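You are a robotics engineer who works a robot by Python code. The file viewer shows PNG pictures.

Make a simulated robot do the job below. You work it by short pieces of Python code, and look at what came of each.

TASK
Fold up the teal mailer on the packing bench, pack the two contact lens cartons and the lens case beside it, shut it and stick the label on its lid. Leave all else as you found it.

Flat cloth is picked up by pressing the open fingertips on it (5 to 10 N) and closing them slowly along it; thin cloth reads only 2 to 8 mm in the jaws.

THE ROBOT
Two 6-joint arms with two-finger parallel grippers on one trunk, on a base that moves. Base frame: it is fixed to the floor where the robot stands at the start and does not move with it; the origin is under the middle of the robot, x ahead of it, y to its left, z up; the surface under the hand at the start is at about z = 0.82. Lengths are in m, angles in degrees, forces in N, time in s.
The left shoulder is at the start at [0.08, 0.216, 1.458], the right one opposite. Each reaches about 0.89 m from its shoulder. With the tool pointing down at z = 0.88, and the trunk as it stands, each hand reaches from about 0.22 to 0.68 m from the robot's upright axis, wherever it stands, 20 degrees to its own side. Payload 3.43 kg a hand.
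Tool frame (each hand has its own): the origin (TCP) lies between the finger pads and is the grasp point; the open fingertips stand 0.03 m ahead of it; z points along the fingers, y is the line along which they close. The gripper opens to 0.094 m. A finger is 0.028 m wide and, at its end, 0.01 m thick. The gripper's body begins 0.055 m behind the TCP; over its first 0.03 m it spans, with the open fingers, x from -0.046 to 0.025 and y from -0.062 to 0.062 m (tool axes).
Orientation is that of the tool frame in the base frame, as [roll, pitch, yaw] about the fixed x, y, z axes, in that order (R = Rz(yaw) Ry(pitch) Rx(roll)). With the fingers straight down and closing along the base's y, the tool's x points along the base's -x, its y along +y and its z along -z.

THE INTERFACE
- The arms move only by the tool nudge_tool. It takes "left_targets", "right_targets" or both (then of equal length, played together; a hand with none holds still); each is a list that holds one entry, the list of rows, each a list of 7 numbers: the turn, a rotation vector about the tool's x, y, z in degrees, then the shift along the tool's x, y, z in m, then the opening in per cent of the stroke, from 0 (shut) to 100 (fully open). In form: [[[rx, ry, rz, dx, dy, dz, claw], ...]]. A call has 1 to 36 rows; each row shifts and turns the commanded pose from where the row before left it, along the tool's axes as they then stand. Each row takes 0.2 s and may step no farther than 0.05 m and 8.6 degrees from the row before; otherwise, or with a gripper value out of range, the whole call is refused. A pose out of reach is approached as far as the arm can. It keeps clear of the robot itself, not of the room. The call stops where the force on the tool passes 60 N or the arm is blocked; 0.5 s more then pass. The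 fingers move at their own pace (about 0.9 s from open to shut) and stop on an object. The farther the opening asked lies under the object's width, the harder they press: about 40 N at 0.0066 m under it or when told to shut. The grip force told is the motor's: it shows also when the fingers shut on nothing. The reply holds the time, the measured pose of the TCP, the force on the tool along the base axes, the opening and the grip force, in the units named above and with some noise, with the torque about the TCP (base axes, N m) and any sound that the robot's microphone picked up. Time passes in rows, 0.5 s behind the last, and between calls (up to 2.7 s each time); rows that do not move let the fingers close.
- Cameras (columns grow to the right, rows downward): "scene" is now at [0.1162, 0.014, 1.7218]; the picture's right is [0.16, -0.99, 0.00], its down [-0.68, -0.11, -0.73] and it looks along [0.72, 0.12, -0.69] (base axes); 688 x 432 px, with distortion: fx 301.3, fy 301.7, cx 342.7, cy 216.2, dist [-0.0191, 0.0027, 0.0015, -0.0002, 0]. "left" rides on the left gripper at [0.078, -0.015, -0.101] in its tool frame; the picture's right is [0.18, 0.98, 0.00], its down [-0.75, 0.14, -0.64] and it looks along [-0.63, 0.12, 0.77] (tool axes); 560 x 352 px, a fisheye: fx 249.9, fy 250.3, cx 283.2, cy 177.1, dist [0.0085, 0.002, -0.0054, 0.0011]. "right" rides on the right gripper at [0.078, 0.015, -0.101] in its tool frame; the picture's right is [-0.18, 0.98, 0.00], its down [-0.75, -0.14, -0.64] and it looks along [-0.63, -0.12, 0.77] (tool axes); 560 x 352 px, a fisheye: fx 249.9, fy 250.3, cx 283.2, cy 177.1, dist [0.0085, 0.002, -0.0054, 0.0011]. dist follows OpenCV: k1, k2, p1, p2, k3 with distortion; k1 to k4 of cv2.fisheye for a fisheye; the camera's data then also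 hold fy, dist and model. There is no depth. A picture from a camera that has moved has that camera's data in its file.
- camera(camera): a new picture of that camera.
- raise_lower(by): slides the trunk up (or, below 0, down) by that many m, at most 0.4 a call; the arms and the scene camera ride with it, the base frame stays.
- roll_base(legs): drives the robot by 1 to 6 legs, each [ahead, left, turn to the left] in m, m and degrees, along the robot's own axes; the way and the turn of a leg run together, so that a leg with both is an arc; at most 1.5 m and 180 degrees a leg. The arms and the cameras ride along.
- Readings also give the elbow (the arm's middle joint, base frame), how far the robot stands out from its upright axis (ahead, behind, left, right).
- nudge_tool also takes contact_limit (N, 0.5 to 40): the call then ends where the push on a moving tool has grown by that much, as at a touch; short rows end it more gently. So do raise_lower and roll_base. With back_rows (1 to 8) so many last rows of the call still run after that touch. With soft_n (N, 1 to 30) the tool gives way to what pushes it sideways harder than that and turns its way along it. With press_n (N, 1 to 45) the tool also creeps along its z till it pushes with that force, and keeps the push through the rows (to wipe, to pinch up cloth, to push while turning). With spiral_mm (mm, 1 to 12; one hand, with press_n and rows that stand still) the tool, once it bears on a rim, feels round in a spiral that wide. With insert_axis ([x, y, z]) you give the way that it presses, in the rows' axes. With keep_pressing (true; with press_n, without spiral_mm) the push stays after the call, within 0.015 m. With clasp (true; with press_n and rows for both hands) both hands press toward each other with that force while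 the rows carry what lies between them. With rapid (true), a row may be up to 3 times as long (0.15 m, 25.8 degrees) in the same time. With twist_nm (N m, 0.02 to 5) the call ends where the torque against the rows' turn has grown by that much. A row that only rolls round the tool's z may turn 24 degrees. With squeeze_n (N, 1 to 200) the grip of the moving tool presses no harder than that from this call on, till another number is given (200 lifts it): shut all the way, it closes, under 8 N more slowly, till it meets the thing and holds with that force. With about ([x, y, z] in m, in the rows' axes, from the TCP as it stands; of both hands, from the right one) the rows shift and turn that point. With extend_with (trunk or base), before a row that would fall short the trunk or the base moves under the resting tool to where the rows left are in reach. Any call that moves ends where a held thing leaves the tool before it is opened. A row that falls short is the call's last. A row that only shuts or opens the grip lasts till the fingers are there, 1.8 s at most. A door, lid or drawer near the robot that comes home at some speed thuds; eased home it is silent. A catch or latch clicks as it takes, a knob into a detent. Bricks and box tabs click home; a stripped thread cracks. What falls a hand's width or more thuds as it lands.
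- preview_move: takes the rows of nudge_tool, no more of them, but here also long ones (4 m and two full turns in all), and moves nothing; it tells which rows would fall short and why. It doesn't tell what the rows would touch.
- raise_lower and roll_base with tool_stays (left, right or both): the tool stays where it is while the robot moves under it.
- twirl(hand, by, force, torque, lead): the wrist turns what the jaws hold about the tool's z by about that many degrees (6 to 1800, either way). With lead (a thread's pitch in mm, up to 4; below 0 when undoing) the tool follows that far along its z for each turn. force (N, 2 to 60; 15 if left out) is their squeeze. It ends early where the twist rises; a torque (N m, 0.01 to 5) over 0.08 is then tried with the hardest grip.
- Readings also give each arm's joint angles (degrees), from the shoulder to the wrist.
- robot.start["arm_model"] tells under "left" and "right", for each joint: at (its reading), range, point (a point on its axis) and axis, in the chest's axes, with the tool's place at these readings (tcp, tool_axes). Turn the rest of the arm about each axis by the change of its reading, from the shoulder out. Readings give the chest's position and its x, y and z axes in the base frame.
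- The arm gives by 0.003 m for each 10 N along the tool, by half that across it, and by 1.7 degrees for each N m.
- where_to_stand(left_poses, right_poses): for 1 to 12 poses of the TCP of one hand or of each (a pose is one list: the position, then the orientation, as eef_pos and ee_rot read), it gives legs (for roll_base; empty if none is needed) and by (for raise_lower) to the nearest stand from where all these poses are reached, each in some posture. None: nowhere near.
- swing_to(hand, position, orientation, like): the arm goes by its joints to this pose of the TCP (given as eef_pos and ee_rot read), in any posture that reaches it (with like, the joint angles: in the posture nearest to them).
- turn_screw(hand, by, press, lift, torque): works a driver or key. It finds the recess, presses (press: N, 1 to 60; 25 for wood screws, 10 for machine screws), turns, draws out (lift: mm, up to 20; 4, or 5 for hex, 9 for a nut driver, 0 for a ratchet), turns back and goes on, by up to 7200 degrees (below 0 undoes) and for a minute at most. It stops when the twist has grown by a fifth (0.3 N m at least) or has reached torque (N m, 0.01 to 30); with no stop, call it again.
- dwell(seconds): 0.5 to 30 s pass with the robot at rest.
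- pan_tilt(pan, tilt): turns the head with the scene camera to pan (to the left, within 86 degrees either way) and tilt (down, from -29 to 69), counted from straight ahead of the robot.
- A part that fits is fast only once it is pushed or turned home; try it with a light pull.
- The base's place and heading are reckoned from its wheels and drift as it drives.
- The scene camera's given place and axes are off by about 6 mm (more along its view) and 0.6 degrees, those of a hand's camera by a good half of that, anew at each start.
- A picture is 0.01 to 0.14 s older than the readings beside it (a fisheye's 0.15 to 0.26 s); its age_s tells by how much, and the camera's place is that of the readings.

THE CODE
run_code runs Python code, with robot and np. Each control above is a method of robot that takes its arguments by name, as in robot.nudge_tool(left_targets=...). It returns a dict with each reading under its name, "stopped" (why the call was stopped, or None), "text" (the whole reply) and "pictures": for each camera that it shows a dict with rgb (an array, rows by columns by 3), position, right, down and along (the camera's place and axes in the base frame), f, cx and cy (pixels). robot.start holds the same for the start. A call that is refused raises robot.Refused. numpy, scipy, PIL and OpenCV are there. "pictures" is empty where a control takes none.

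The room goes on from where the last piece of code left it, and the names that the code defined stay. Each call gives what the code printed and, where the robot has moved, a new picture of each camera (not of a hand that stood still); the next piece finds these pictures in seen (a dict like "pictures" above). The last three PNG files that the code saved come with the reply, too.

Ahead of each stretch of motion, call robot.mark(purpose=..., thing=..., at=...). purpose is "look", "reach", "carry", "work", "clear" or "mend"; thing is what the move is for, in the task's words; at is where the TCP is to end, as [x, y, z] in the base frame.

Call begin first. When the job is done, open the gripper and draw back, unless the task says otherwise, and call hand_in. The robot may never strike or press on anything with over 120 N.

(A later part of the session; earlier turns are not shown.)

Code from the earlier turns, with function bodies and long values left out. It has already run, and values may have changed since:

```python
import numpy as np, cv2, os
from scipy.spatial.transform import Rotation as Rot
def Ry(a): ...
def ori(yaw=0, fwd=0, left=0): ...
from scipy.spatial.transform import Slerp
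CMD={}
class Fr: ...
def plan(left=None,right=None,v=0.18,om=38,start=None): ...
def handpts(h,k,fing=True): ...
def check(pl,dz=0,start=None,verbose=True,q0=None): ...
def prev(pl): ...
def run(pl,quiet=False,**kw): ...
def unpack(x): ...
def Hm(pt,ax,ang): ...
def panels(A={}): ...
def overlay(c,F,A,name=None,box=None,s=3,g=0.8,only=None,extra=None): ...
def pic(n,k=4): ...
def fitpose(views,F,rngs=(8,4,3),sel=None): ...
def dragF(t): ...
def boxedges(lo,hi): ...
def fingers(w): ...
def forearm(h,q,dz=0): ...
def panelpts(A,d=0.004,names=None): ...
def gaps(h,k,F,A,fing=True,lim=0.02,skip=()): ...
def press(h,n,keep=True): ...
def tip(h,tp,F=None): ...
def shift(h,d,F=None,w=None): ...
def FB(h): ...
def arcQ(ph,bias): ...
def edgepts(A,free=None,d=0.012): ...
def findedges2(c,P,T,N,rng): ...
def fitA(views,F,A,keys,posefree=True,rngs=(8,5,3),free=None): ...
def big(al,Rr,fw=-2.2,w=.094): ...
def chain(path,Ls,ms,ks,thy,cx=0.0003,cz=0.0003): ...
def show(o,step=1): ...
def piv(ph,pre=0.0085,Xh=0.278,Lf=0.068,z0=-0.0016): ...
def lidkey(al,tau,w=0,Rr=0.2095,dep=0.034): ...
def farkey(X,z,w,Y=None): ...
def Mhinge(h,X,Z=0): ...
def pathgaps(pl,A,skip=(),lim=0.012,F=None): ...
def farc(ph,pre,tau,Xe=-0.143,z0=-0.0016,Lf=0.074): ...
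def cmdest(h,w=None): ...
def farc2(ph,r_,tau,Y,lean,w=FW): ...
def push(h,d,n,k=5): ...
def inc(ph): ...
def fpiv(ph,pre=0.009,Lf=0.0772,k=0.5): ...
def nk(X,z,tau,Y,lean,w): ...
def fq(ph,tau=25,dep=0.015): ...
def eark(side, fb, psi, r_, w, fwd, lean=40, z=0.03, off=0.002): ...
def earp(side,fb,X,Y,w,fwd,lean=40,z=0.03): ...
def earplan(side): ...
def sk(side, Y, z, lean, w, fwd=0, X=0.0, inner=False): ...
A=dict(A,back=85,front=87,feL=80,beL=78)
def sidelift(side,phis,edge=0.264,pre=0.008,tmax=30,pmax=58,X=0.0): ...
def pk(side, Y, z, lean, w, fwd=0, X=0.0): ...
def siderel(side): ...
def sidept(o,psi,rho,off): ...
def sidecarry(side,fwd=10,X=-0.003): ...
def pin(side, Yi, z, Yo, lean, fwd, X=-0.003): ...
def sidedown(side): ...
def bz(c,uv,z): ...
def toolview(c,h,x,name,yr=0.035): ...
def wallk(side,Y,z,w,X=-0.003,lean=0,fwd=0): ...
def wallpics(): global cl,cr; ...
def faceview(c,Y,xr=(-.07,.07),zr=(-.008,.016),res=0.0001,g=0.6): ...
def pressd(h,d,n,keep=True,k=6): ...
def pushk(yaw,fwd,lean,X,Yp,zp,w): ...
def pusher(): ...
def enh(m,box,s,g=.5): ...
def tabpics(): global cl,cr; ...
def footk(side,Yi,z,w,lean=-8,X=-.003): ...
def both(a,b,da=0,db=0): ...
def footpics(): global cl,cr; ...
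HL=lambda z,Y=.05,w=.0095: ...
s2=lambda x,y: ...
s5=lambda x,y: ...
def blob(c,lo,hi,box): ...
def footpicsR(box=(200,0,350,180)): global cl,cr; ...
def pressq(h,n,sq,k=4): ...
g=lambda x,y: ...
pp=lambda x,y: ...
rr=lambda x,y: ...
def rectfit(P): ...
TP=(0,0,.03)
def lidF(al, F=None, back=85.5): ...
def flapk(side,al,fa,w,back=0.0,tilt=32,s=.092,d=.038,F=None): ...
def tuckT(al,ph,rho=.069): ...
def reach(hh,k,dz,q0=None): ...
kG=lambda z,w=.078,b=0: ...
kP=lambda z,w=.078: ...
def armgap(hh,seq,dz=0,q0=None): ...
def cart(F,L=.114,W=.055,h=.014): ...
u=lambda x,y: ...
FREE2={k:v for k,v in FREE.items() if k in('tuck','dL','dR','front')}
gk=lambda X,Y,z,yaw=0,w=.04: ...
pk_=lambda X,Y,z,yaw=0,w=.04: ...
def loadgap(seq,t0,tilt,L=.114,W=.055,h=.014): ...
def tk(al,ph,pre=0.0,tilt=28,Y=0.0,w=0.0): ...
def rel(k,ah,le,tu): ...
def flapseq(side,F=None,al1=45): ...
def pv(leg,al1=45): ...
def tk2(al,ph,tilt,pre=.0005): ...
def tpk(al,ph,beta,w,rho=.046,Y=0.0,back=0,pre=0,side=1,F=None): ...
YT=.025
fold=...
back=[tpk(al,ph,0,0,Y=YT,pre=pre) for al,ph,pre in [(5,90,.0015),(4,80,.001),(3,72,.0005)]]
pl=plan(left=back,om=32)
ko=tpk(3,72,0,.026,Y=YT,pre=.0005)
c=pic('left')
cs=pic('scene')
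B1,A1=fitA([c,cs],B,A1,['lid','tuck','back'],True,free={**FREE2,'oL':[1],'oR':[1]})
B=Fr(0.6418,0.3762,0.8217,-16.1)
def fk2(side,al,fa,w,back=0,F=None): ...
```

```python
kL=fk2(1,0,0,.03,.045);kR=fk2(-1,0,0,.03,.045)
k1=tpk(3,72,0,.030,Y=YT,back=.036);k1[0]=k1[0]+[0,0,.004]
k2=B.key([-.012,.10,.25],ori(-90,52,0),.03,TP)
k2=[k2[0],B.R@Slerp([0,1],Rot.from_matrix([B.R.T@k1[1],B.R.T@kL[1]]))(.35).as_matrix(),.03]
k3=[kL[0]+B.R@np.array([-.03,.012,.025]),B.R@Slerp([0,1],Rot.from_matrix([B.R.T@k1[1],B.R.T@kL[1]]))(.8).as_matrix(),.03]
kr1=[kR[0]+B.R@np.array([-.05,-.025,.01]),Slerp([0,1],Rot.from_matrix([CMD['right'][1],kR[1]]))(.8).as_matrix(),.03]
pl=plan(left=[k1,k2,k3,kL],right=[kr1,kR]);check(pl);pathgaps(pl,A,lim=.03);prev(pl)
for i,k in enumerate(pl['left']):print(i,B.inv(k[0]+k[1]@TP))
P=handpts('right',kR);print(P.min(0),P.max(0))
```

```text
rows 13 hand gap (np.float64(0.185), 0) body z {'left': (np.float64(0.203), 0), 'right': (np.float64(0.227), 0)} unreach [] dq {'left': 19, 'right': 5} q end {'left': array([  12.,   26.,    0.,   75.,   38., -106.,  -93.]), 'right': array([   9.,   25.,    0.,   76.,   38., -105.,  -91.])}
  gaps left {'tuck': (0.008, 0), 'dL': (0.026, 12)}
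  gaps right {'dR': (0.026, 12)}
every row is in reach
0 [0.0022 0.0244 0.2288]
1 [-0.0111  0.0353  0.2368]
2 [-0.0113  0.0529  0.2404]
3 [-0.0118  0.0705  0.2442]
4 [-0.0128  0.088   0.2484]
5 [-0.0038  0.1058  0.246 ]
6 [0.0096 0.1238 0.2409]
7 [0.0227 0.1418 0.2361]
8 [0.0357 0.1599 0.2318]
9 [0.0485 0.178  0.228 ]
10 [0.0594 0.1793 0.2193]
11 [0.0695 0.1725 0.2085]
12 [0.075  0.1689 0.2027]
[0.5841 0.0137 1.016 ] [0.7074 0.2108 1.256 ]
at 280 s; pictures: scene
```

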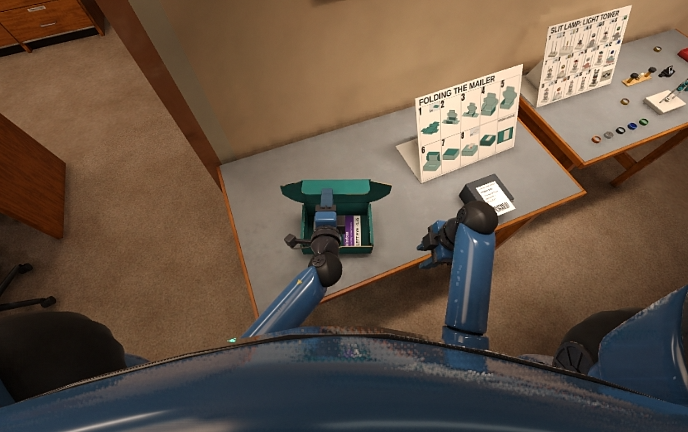

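```python
robot.mark(purpose='reach',thing='dust flaps of the mailer lid',at=[float(x) for x in fk2(1,0,0,0)[0]])
r=run(pl)
V=[pic('scene'),pic('left'),pic('right')]
B1,A1=fitA(V,B,A,['lid','tuck','dL','dR'],True,free=FREE2)
for i,c in enumerate(V): overlay(c,B1,A1,'/tmp/o%d.png'%i,box=[(260,140,420,280),(80,0,480,300),(80,0,480,300)][i],s=[6,3,3][i],only=['tuck','lid','dL','dR','back','oL','oR','front'])
```

```text
t 283.2 stopped: None
  left [0.7661, 0.5354, 1.0484] [-179.7, 36.7, 73.9] F [0.4, 0.3, 0.1] T [-0.01, 0.03, -0.03] w 0.03 0.1 q [12.4, 25.6, 0.0, 75.7, 37.4, -106.5, -92.8]
  right [0.6625, 0.1747, 1.0478] [179.8, 37.0, -106.3] F [0.4, -0.1, 0.2] T [-0.01, 0.02, 0.01] w 0.0301 0.0 q [9.1, 25.3, 0.0, 75.9, 37.8, -104.6, -90.6]
  >> left joints allow a turn about the tool's z of: [80.0, -260.0]
  >> right joints allow a turn about the tool's z of: [260.0, -80.0]
  chest z 1.4983
  err left [0.0004 0.0004 0.    ] 0.42
  err right [ 0.0005 -0.0011 -0.0006] 0.18
n [30, 36, 32] rms 0.66 Fr(0.6484,0.3750,0.8217,-16.20) {'lid': 2.5, 'tuck': 51.7, 'dL': 4.0, 'dR': 1.6}
at 283 s; pictures: scene, right, left, o0.png, o1.png, o2.png
```

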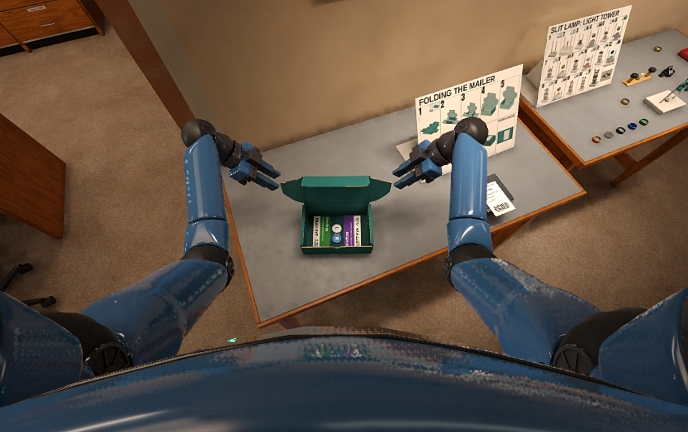

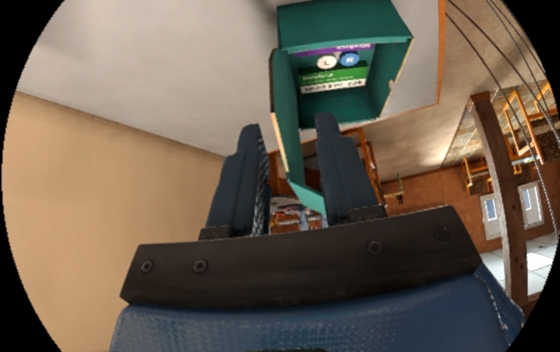

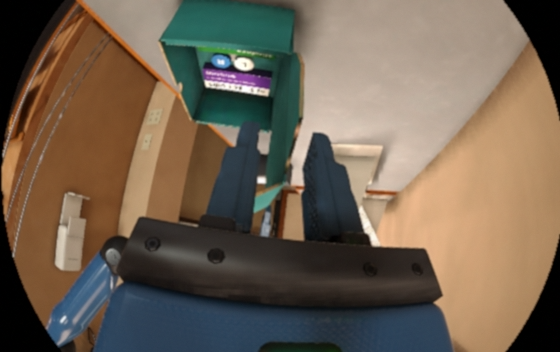

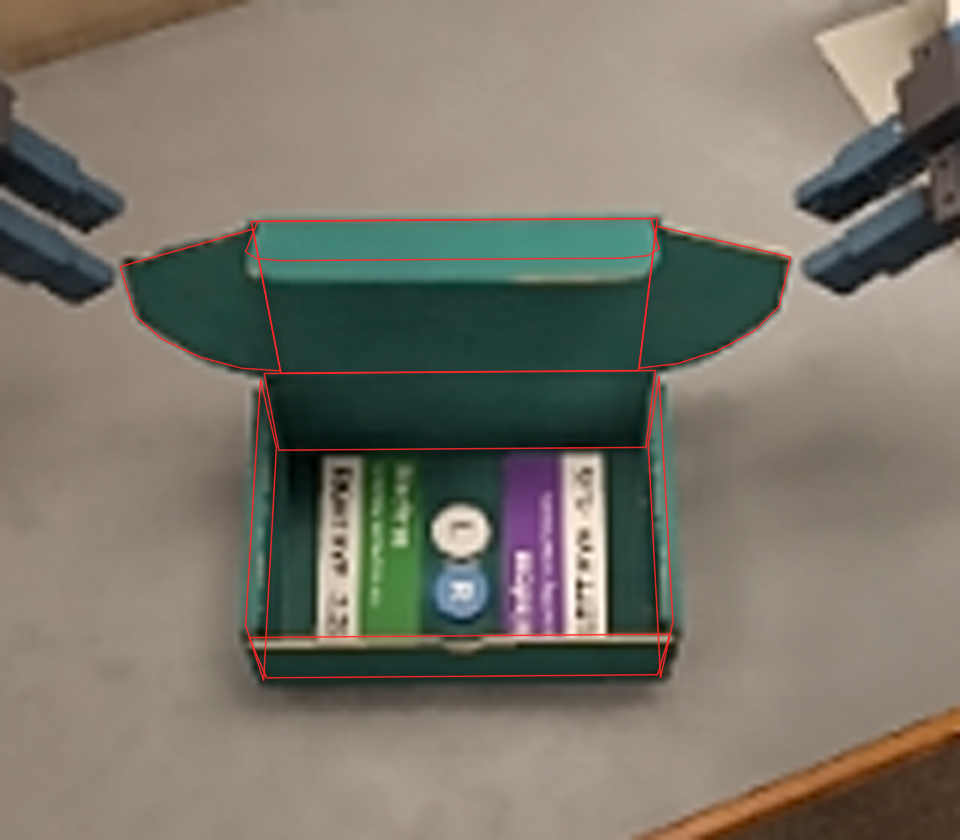

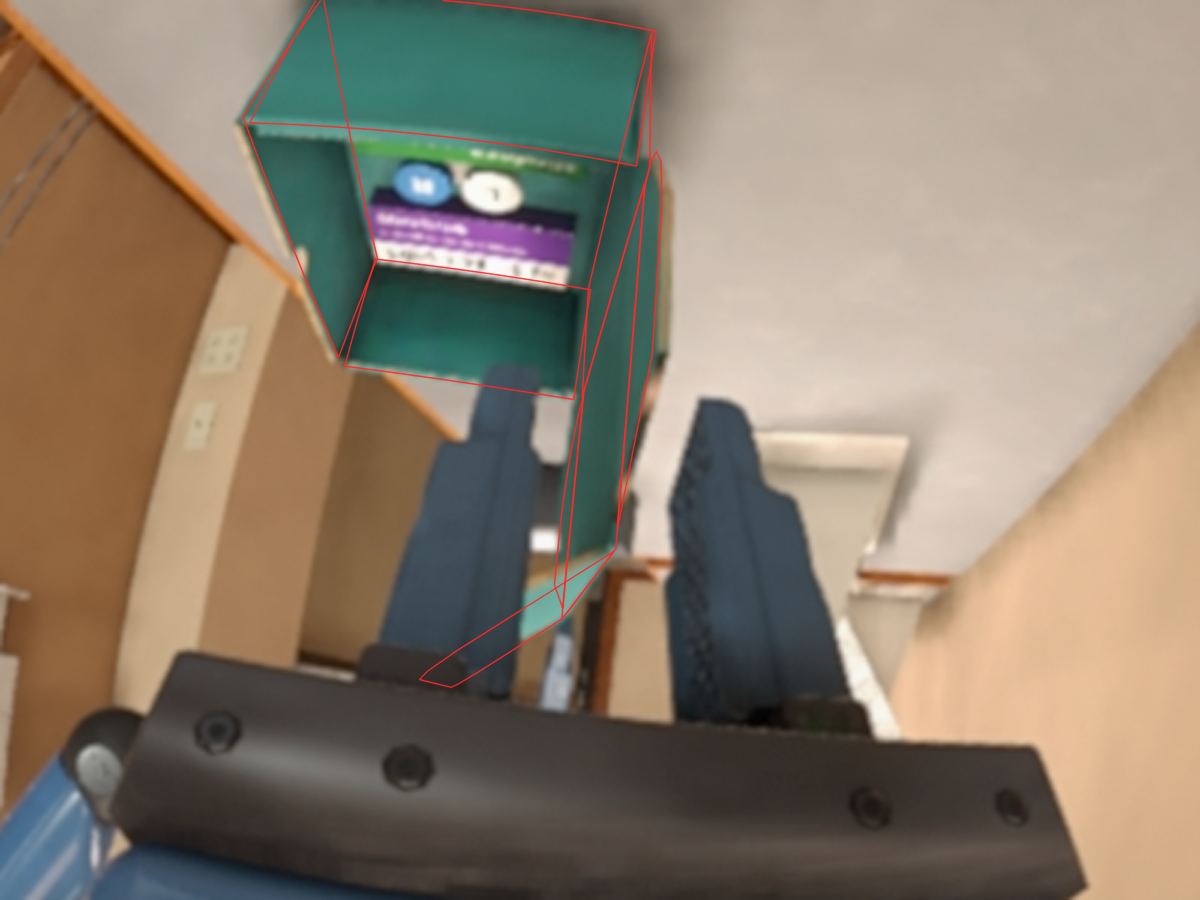

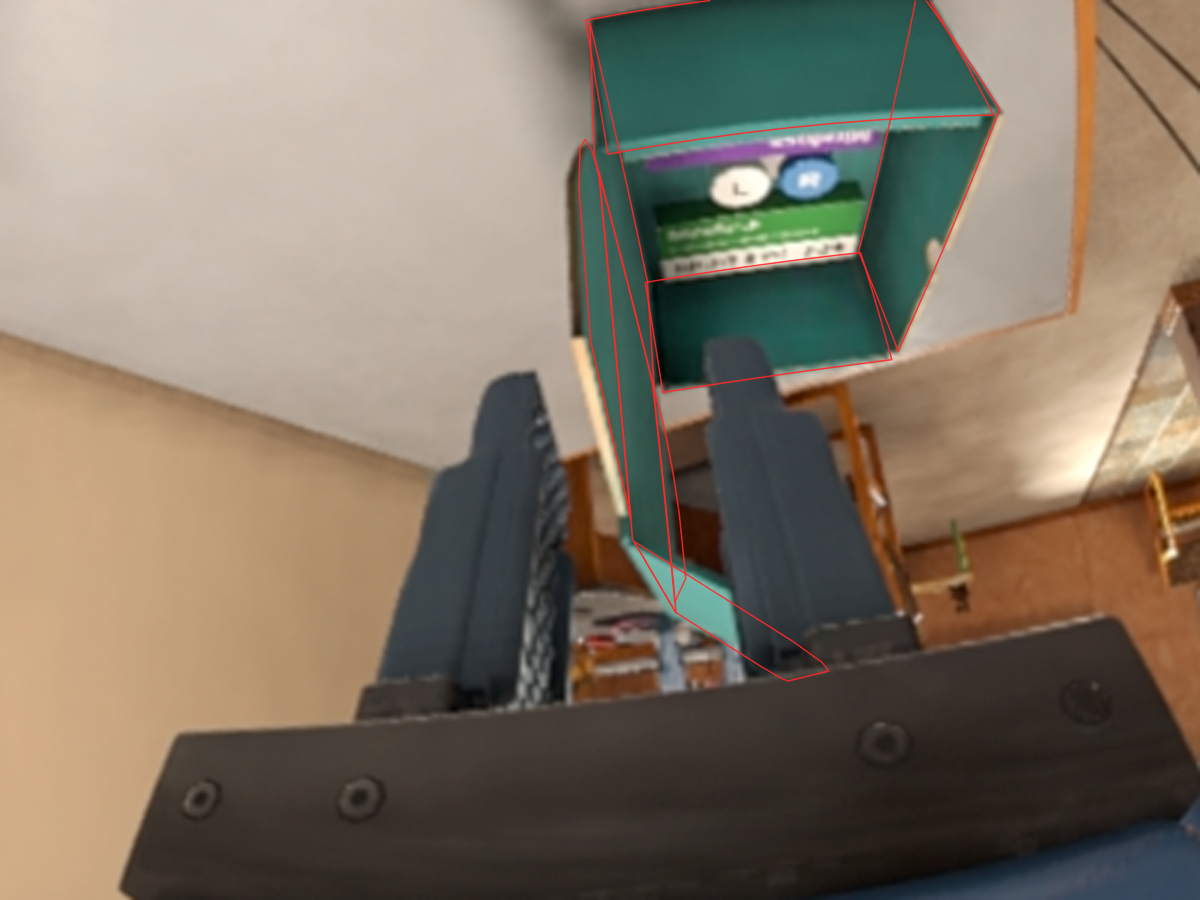

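```python
B=Fr(0.6486,0.3746,0.8217,-16.2);A.update(lid=2.2,tuck=57,dL=1,dR=1);AL0=-2.5
ks={h:[fk2(s,AL0,1,.026,.025),fk2(s,AL0,1,.018,0)] for h,s in (('left',1),('right',-1))}
pl=plan(**ks,v=.07);check(pl);pathgaps(pl,A,lim=.03)
for h in pl: pl[h]+=[[pl[h][-1][0],pl[h][-1][1],0.0]]
r=run(pl)
```

```text
rows 5 hand gap (np.float64(0.261), 4) body z {'left': (np.float64(0.207), 4), 'right': (np.float64(0.207), 4)} unreach [] dq {'left': 4, 'right': 3} q end {'left': array([   9.,   27.,    0.,   66.,   37., -100.,  -93.]), 'right': array([  6.,  27.,   0.,  66.,  37., -98., -90.])}
  gaps left {'dL': (0.009, 4)}
  gaps right {'dR': (0.009, 4)}
t 285.3 stopped: None
  left [0.7676, 0.5058, 1.0124] [-176.3, 36.6, 76.9] F [-1.2, -0.6, 0.9] T [0.02, 0.08, -0.01] w 0.002 40.2 q [9.1, 27.6, 0.0, 65.8, 36.5, -99.8, -92.6]
  right [0.68, 0.1982, 1.0128] [176.9, 37.0, -109.0] F [-0.3, 0.5, 0.7] T [0.06, 0.12, 0.07] w 0.0018 40.0 q [5.9, 27.3, 0.0, 66.2, 37.1, -98.0, -90.6]
  >> left joints allow a turn about the tool's z of: [80.0, -260.0]
  >> right joints allow a turn about the tool's z of: [260.0, -80.0]
  chest z 1.4994
  err left [-0.0014 -0.0003  0.    ] 0.57
  err right [ 0.0002 -0.0009  0.0004] 0.11
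at 285 s; pictures: scene, right, left
```

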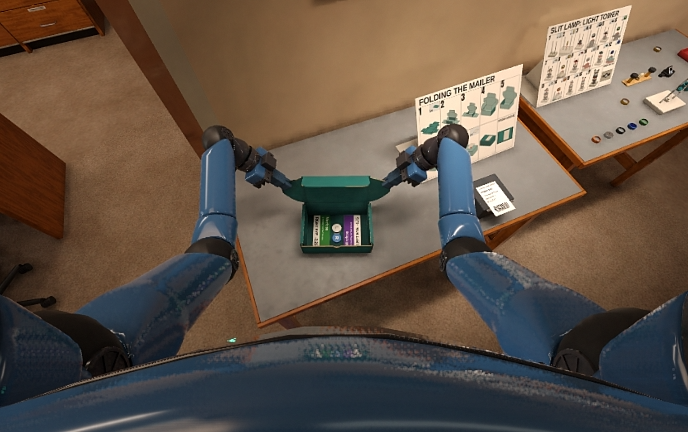

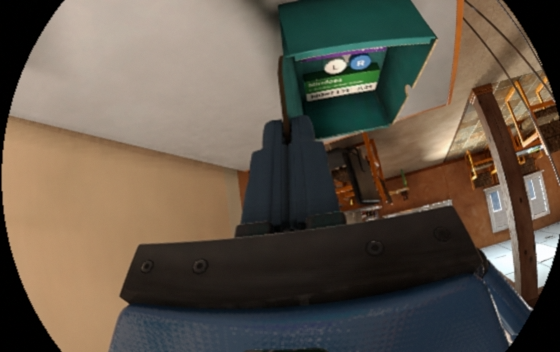

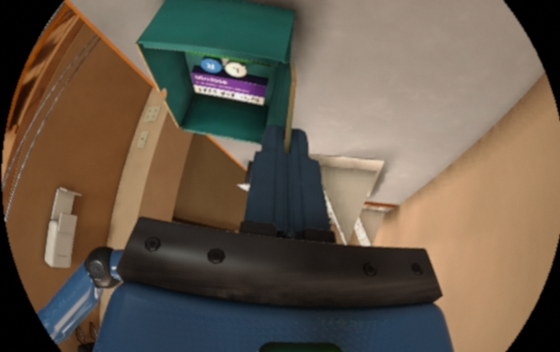

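```python
def dn(k,d): return [k[0]-np.array([0,0,d]),k[1],k[2]]
seq=[(AL0+max(0,(fa-60)/35)*5,fa) for fa in np.linspace(8,95,13)]
ks={h:[dn(fk2(s,al,fa,0),.0007) for al,fa in seq] for h,s in (('left',1),('right',-1))}
pl=plan(**ks,om=32);check(pl);prev(pl)
robot.mark(purpose='work',thing='dust flaps of the mailer lid',at=[float(x) for x in ks['left'][-1][0]])
r=run(pl)
V=[pic('scene'),pic('left'),pic('right')]
A1={**A,'lid':7.2,'dL':95,'dR':95}
for i,c in enumerate(V): overlay(c,B,A1,'/tmp/o%d.png'%i,box=[(260,140,420,280),(80,0,480,300),(80,0,480,300)][i],s=[6,3,3][i],only=['tuck','lid','dL','dR','back','oL','oR','front','iL','iR'])
```

```text
rows 16 hand gap (np.float64(0.066), 15) body z {'left': (np.float64(0.198), 15), 'right': (np.float64(0.198), 15)} unreach [] dq {'left': 11, 'right': 10} q end {'left': array([-21.,  -4.,   0., 106., -18., -67.,  28.]), 'right': array([-26.,  -2.,   0., 104., -20., -68.,  32.])}
every row is in reach
t 289.0 stopped: None
  left [0.6812, 0.4598, 1.0092] [-179.8, 39.4, 168.6] F [0.1, -2.1, -0.3] T [-0.02, 0.18, -0.23] w 0.002 39.9 q [-21.3, -4.0, 0.0, 106.7, -17.7, -67.2, 28.1]
  right [0.631, 0.2829, 1.0117] [179.7, 39.8, 159.2] F [0.1, 2.9, 1.0] T [-0.05, -0.16, 0.18] w 0.0018 40.3 q [-25.5, -2.0, 0.0, 104.6, -19.9, -67.9, 31.6]
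  >> left joints allow a turn about the tool's z of: [200.0, -140.0]
  >> right joints allow a turn about the tool's z of: [140.0, -200.0]
  chest z 1.4994
  err left [-0.0001 -0.0006  0.0003] 0.34
  err right [ 0.0008 -0.0017  0.0028] 0.66
at 289 s; pictures: scene, right, left, o0.png, o1.png, o2.png
```

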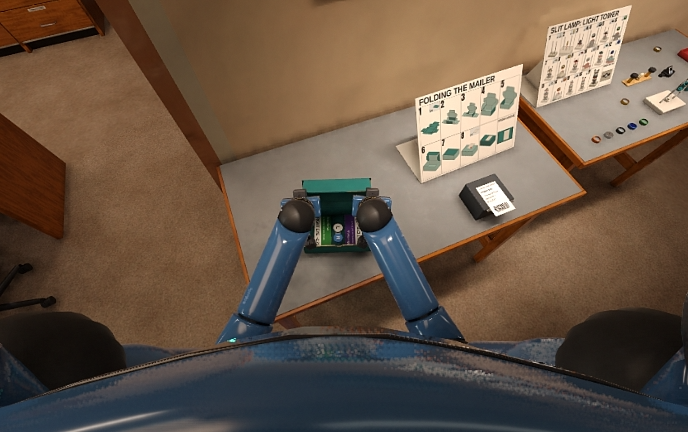

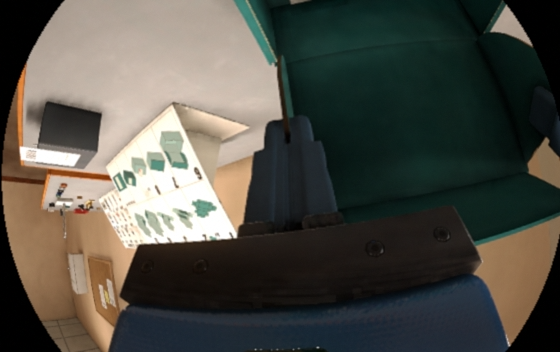

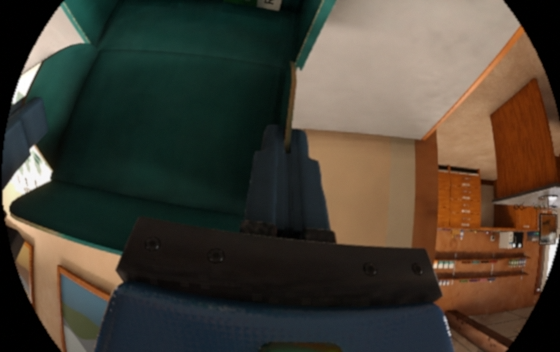

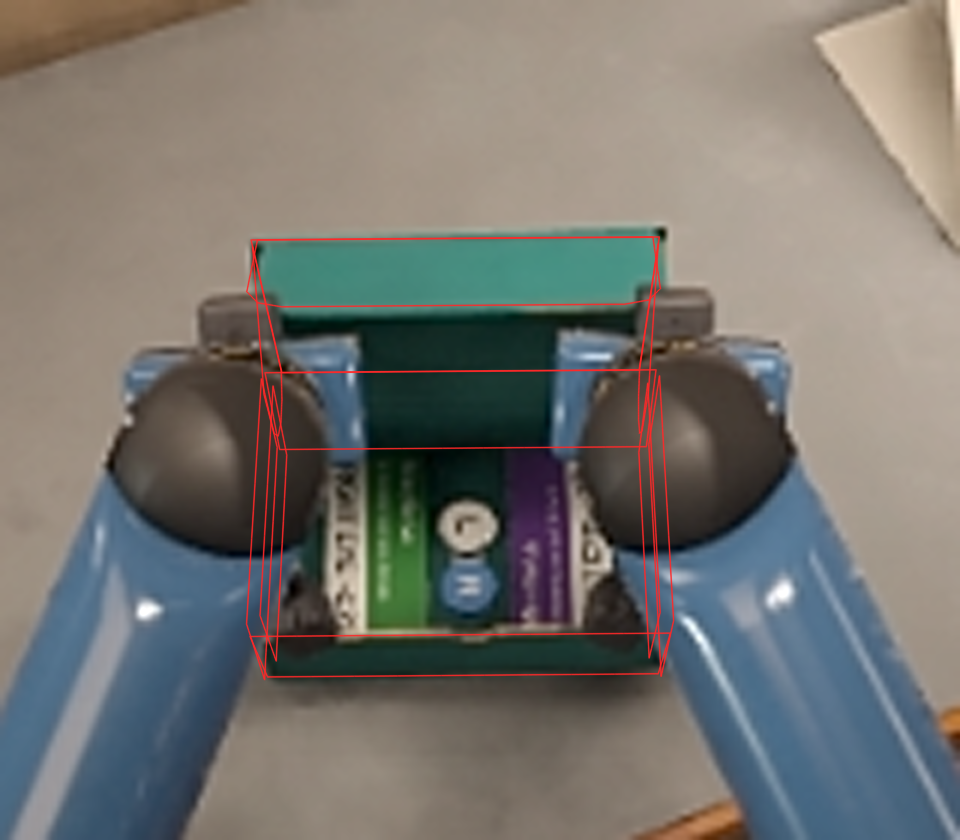

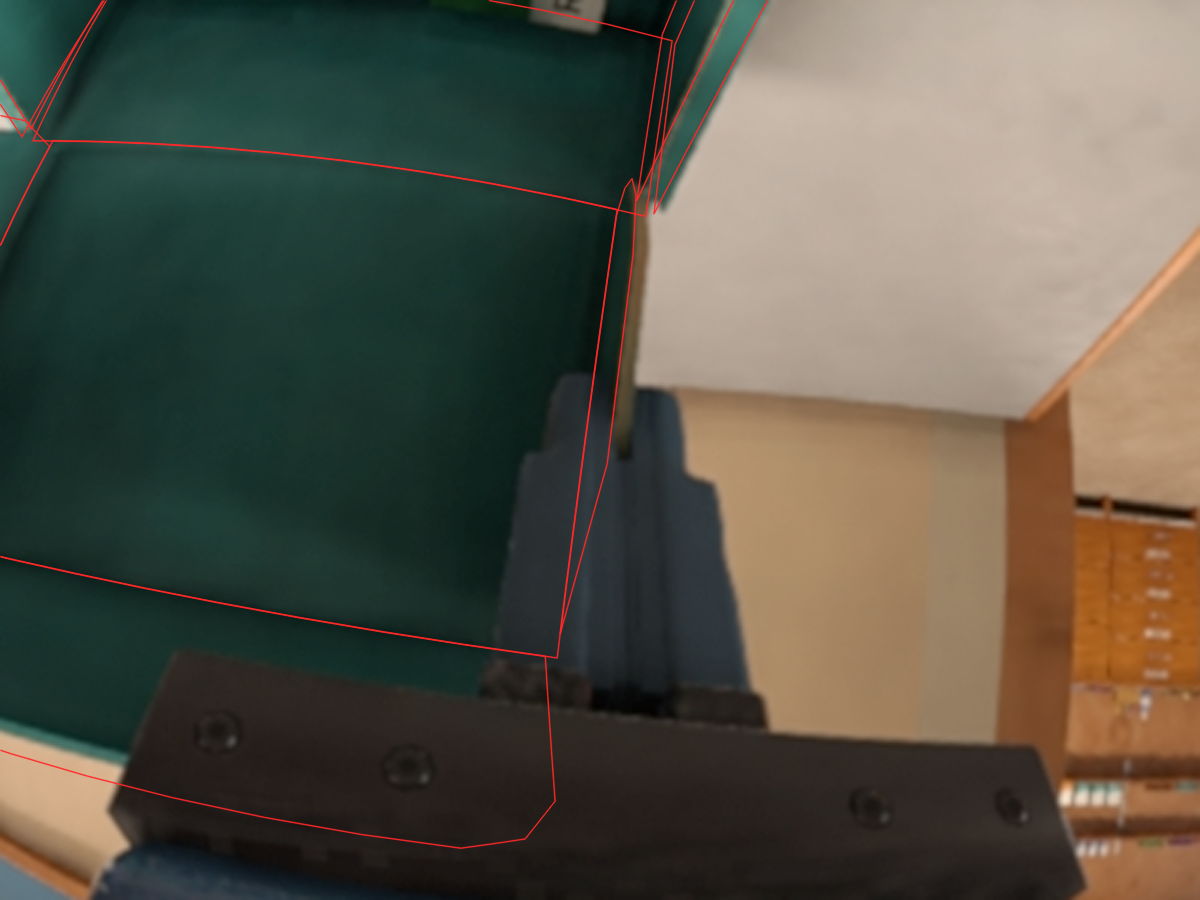

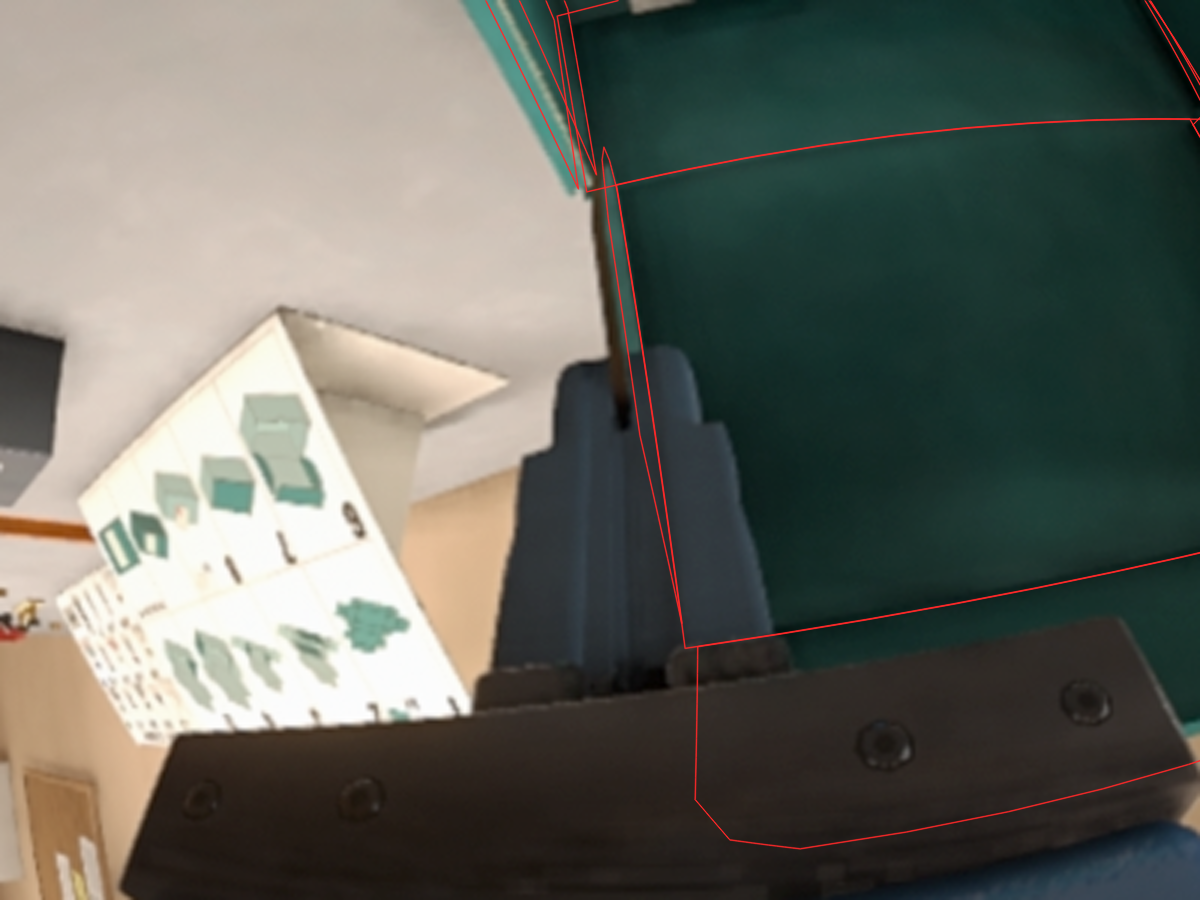

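```python
als=np.linspace(7,47,9)
ks={h:[dn(fk2(s,al,95,0),.0007) for al in als] for h,s in (('left',1),('right',-1))}
pl=plan(**ks,om=20);check(pl);prev(pl)
robot.mark(purpose='work',thing='mailer lid',at=[float(x) for x in ks['left'][-1][0]])
r=run(pl,contact_limit=7)
V=[pic('scene'),pic('left'),pic('right')]
A1={**A,'lid':51.7,'dL':95,'dR':95}
for i,c in enumerate(V): overlay(c,B,A1,'/tmp/o%d.png'%i,box=[(260,140,420,280),(80,0,480,300),(80,0,480,300)][i],s=[6,3,3][i],only=['tuck','lid','dL','dR','back','oL','oR','front','iL','iR'])
```

```text
rows 13 hand gap (np.float64(0.066), 0) body z {'left': (np.float64(0.02), 12), 'right': (np.float64(0.02), 12)} unreach [] dq {'left': 13, 'right': 11} q end {'left': array([ -35.,  -13.,    0.,   74., -115.,  -43.,  131.]), 'right': array([ -40.,  -11.,    0.,   72., -111.,  -46.,  128.])}
every row is in reach
t 293.5 stopped: None
  left [0.6248, 0.4772, 0.9314] [-152.7, 83.2, -165.8] F [-0.3, -0.9, 4.8] T [0.13, -0.15, -0.08] w 0.002 39.7 q [-34.5, -13.5, 0.0, 74.9, -115.2, -42.0, 130.1]
  right [0.5748, 0.2999, 0.9309] [149.3, 83.1, 130.4] F [0.7, 2.3, -2.2] T [-0.12, 0.0, 0.19] w 0.0016 40.4 q [-39.6, -11.0, 0.0, 72.5, -111.6, -45.5, 128.3]
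  >> left joints allow a turn about the tool's z of: [300.0, -40.0]
  >> right joints allow a turn about the tool's z of: [40.0, -300.0]
  chest z 1.4995
  err left [0.     0.0004 0.0019] 0.56
  err right [ 0.0011 -0.0012  0.0014] 0.57
at 294 s; pictures: scene, right, left, o0.png, o1.png, o2.png
```

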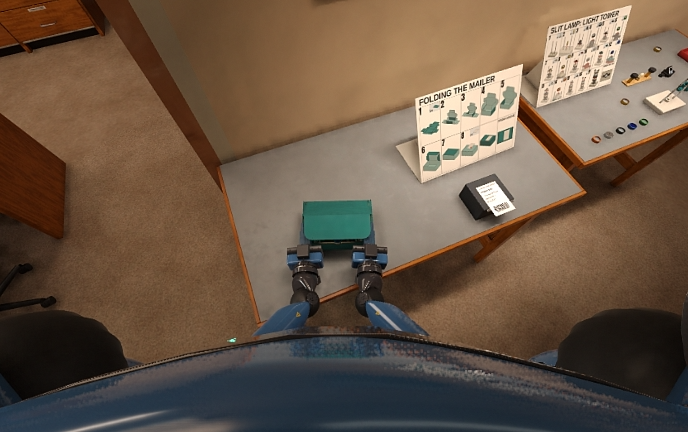

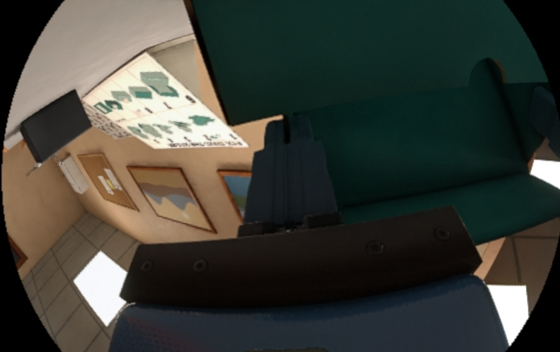

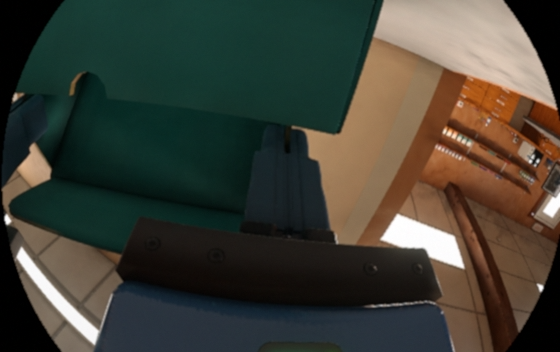

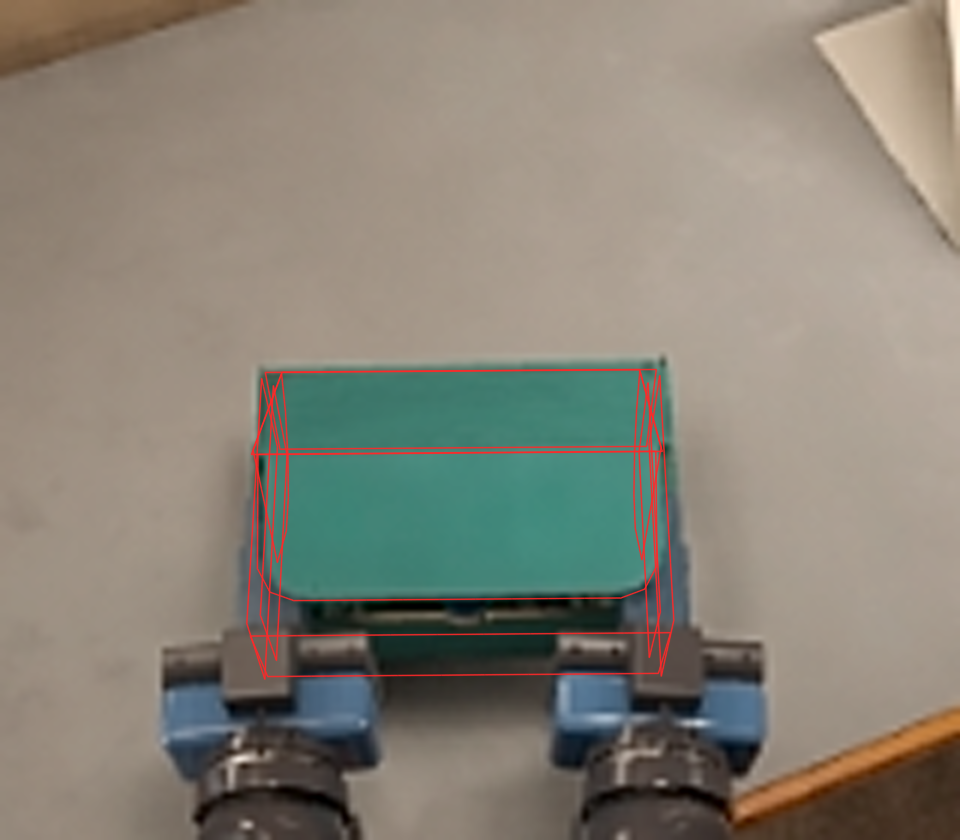

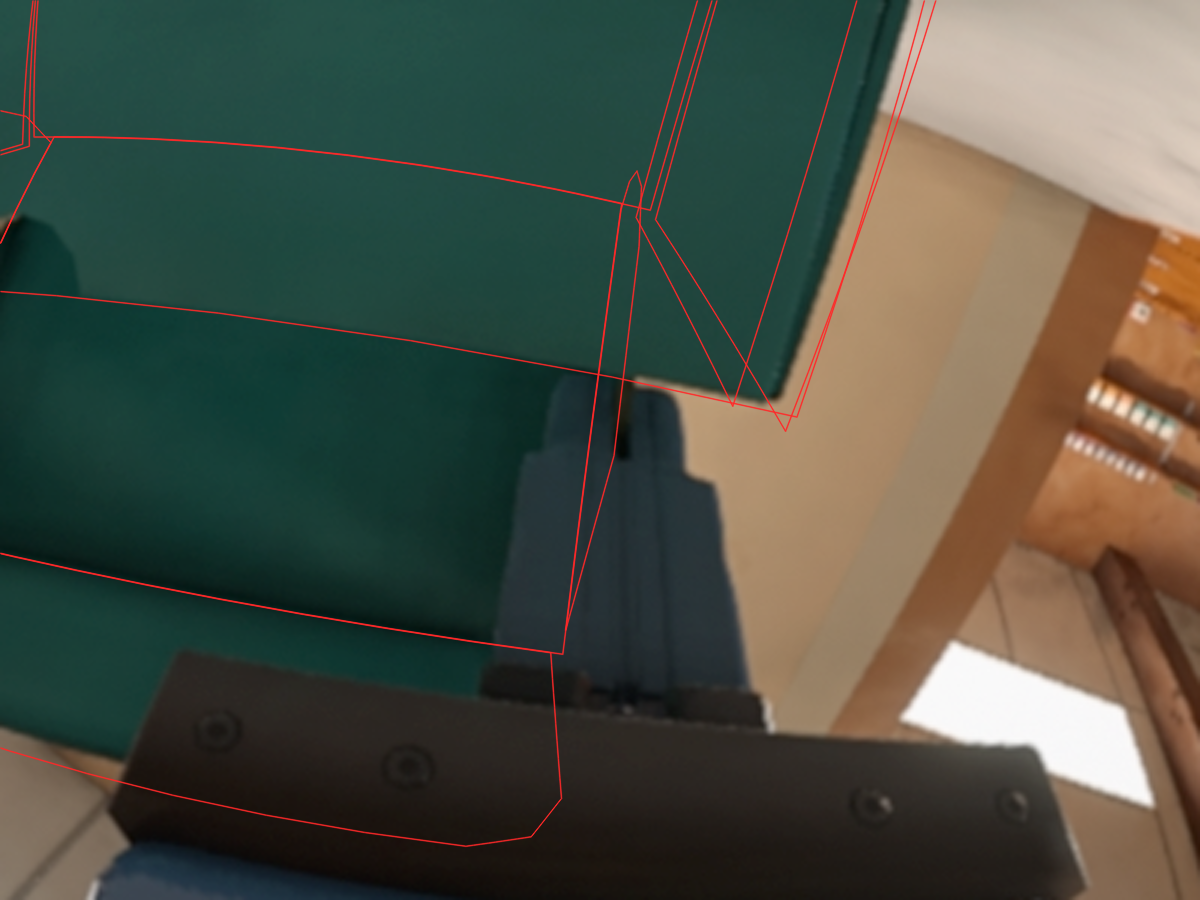

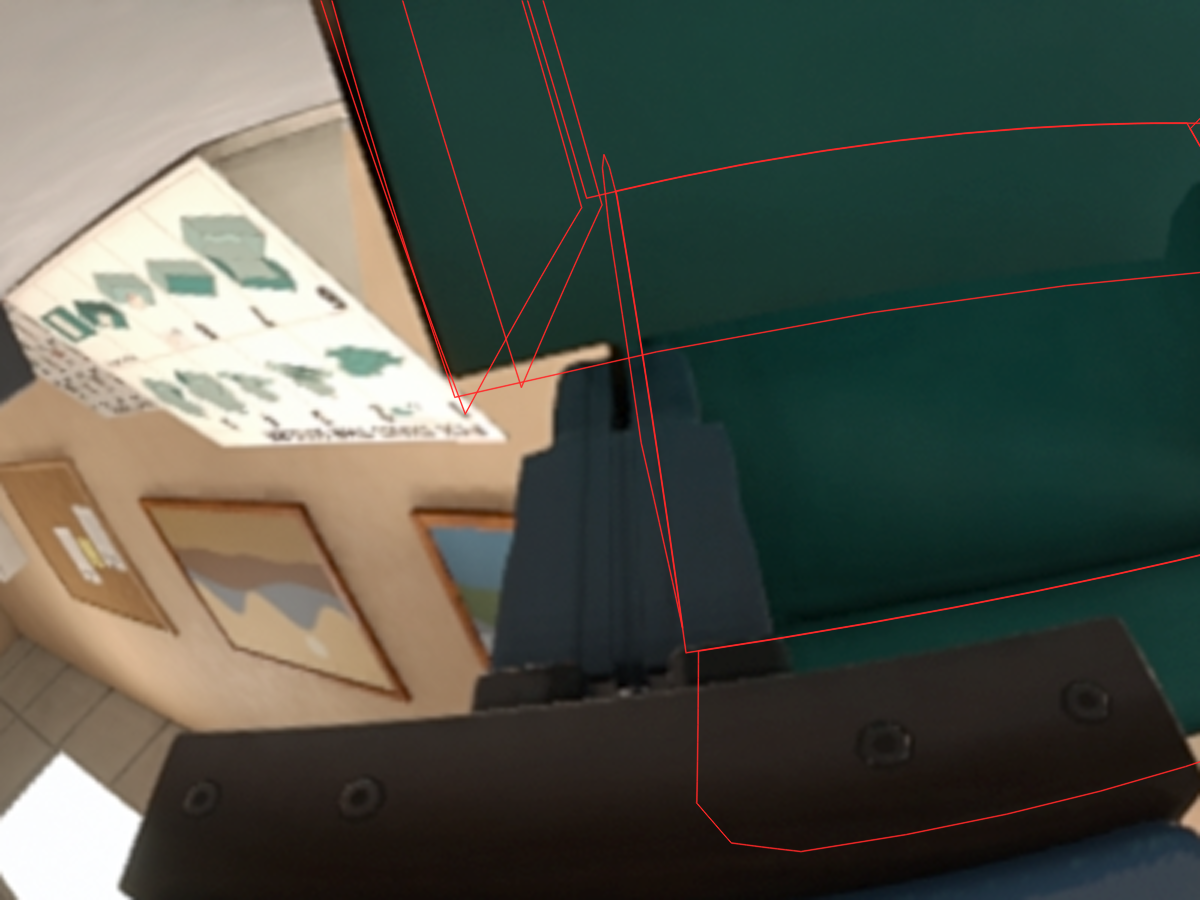

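```python
B=Fr(0.6486+.0075*.96,0.3746-.0075*.28,0.8217,-15.9);A.update(back=88.5,lid=48.5,dL=95,dR=95,tuck=60,front=85)
print(B.inv(lidF(47,B,88.5)[0]))
for i,c in enumerate(V): overlay(c,B,A,'/tmp/o%d.png'%i,box=[(260,140,420,280),(0,0,560,352),(0,0,560,352)][i],s=[6,2,2][i],only=['tuck','lid','dL','dR','back','oL','oR','front'])
```

```text
[ 0.071  -0.      0.0765]
at 294 s; pictures: o0.png, o1.png, o2.png
```

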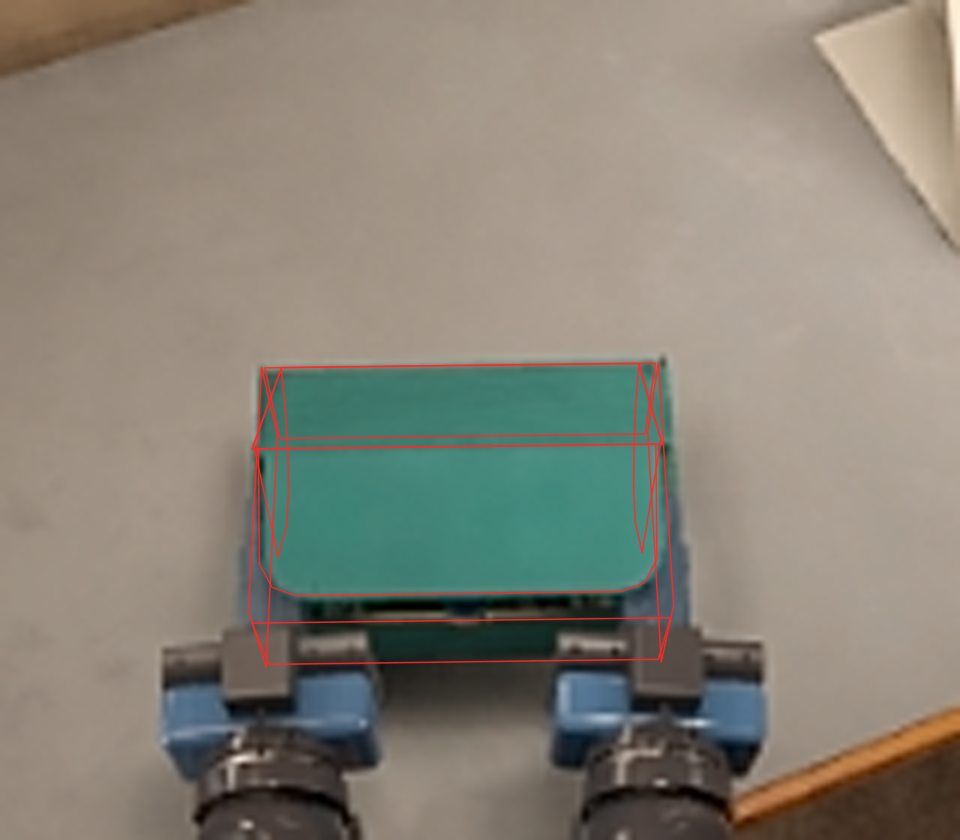

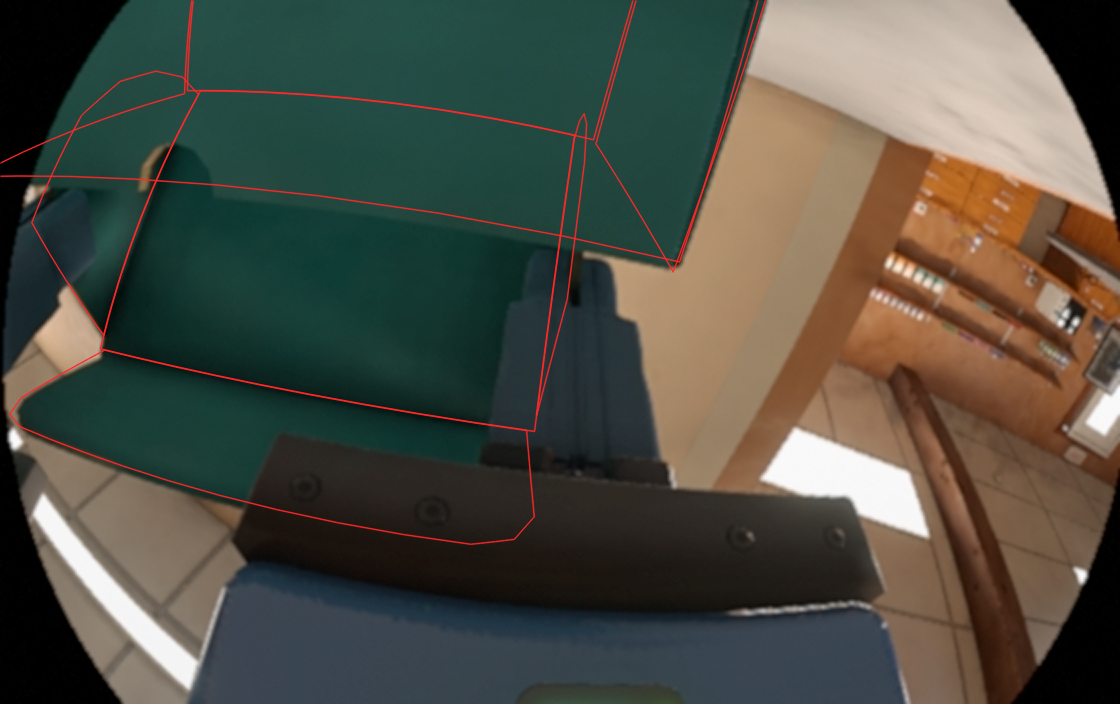

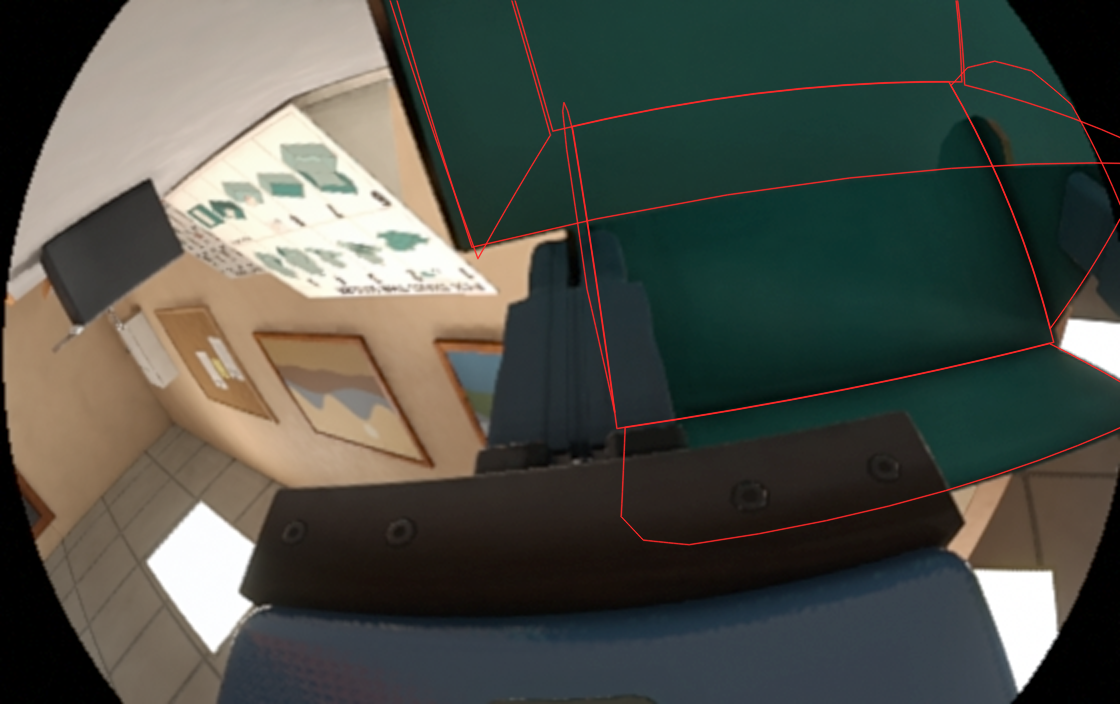

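```python
BK=88.5
def lk(al,gap=0,s=.105,Y=.025,w=0.0,tilt=0):
    o,R=lidF(al,B,BK);p=o+R@np.array([.00125+gap,Y,s]);Rt=B.R@ori(0,tilt,0)
    return [p-Rt@np.array([.014,0,.03]),Rt,w]
def rk(al,ph,gap=0,rho=.047,Y=-.02,w=0.0,tilt=76):
    o,R=lidF(al,B,BK);Rk=R@Ry(-ph);p=o+R@np.array([0,Y,.1335])+Rk@np.array([.00125+gap,0,rho]);Rt=B.R@ori(0,tilt,0)
    return [p-Rt@np.array([.014,0,.03]),Rt,w]
pL,RL,_=CMD['left']
k1=[pL-RL[:,2]*.034,RL,.016]
k2=B.key([-.072,.125,.125],ori(0,72,0),.012,TP)
k3=B.key([-.070,.115,.19],ori(0,45,0),.004,TP)
k4=B.key([-.015,.055,.205],ori(0,14,0),.0,TP)
k5=lk(47,.012)
a=plan(left=[k1,k2,k3,k4,k5],start={'left':[pL,RL,.016]},v=.15)['left']
pl={'left':[[pL,RL,.016]]+a};check(pl);pathgaps(pl,A,lim=.03);prev(pl)
for i,k in enumerate(pl['left']):print(i,B.inv(k[0]+k[1]@TP),gaps('left',k,B,A,lim=.02))
```

```text
rows 15 hand gap (np.float64(0.066), 0) body z {'left': (np.float64(0.02), 0)} unreach [] dq {'left': 29} q end {'left': array([ -21.,   22.,    0.,   81.,    0., -103.,   22.])}
  gaps left {'front': (0.02, 1), 'tuck': (0.012, 3), 'feL': (0.016, 0), 'dL': (0.007, 1), 'oL': (0.012, 0), 'sL': (0.012, 0), 'iL': (0.012, 0), 'lid': (0.013, 14)}
every row is in reach
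0 [-0.0286  0.0933  0.1046] {'tuck': 0.016, 'feL': 0.016, 'dL': 0.007, 'oL': 0.012, 'sL': 0.012, 'iL': 0.012}
1 [-0.0446  0.0925  0.1063] {'tuck': 0.019, 'feL': 0.018, 'dL': 0.007, 'oL': 0.014, 'sL': 0.014, 'iL': 0.014}
2 [-0.0644  0.0989  0.1119] {'tuck': 0.015, 'dL': 0.015}
3 [-0.0699  0.118   0.1215] {'tuck': 0.012}
4 [-0.0712  0.1233  0.1361] {'tuck': 0.016}
5 [-0.0704  0.1205  0.1536] {'tuck': 0.014}
6 [-0.07    0.1178  0.1715] {'tuck': 0.015}
7 [-0.07    0.1151  0.1896] {}
8 [-0.0568  0.101   0.1928] {}
9 [-0.0436  0.0867  0.1961] {}
10 [-0.0306  0.0724  0.1998] {}
11 [-0.0178  0.0582  0.204 ] {}
12 [-0.0042  0.045   0.189 ] {}
13 [0.0096 0.0321 0.1688] {'lid': 0.016}
14 [0.0172 0.025  0.1578] {'lid': 0.013}
at 294 s; pictures: scene
```

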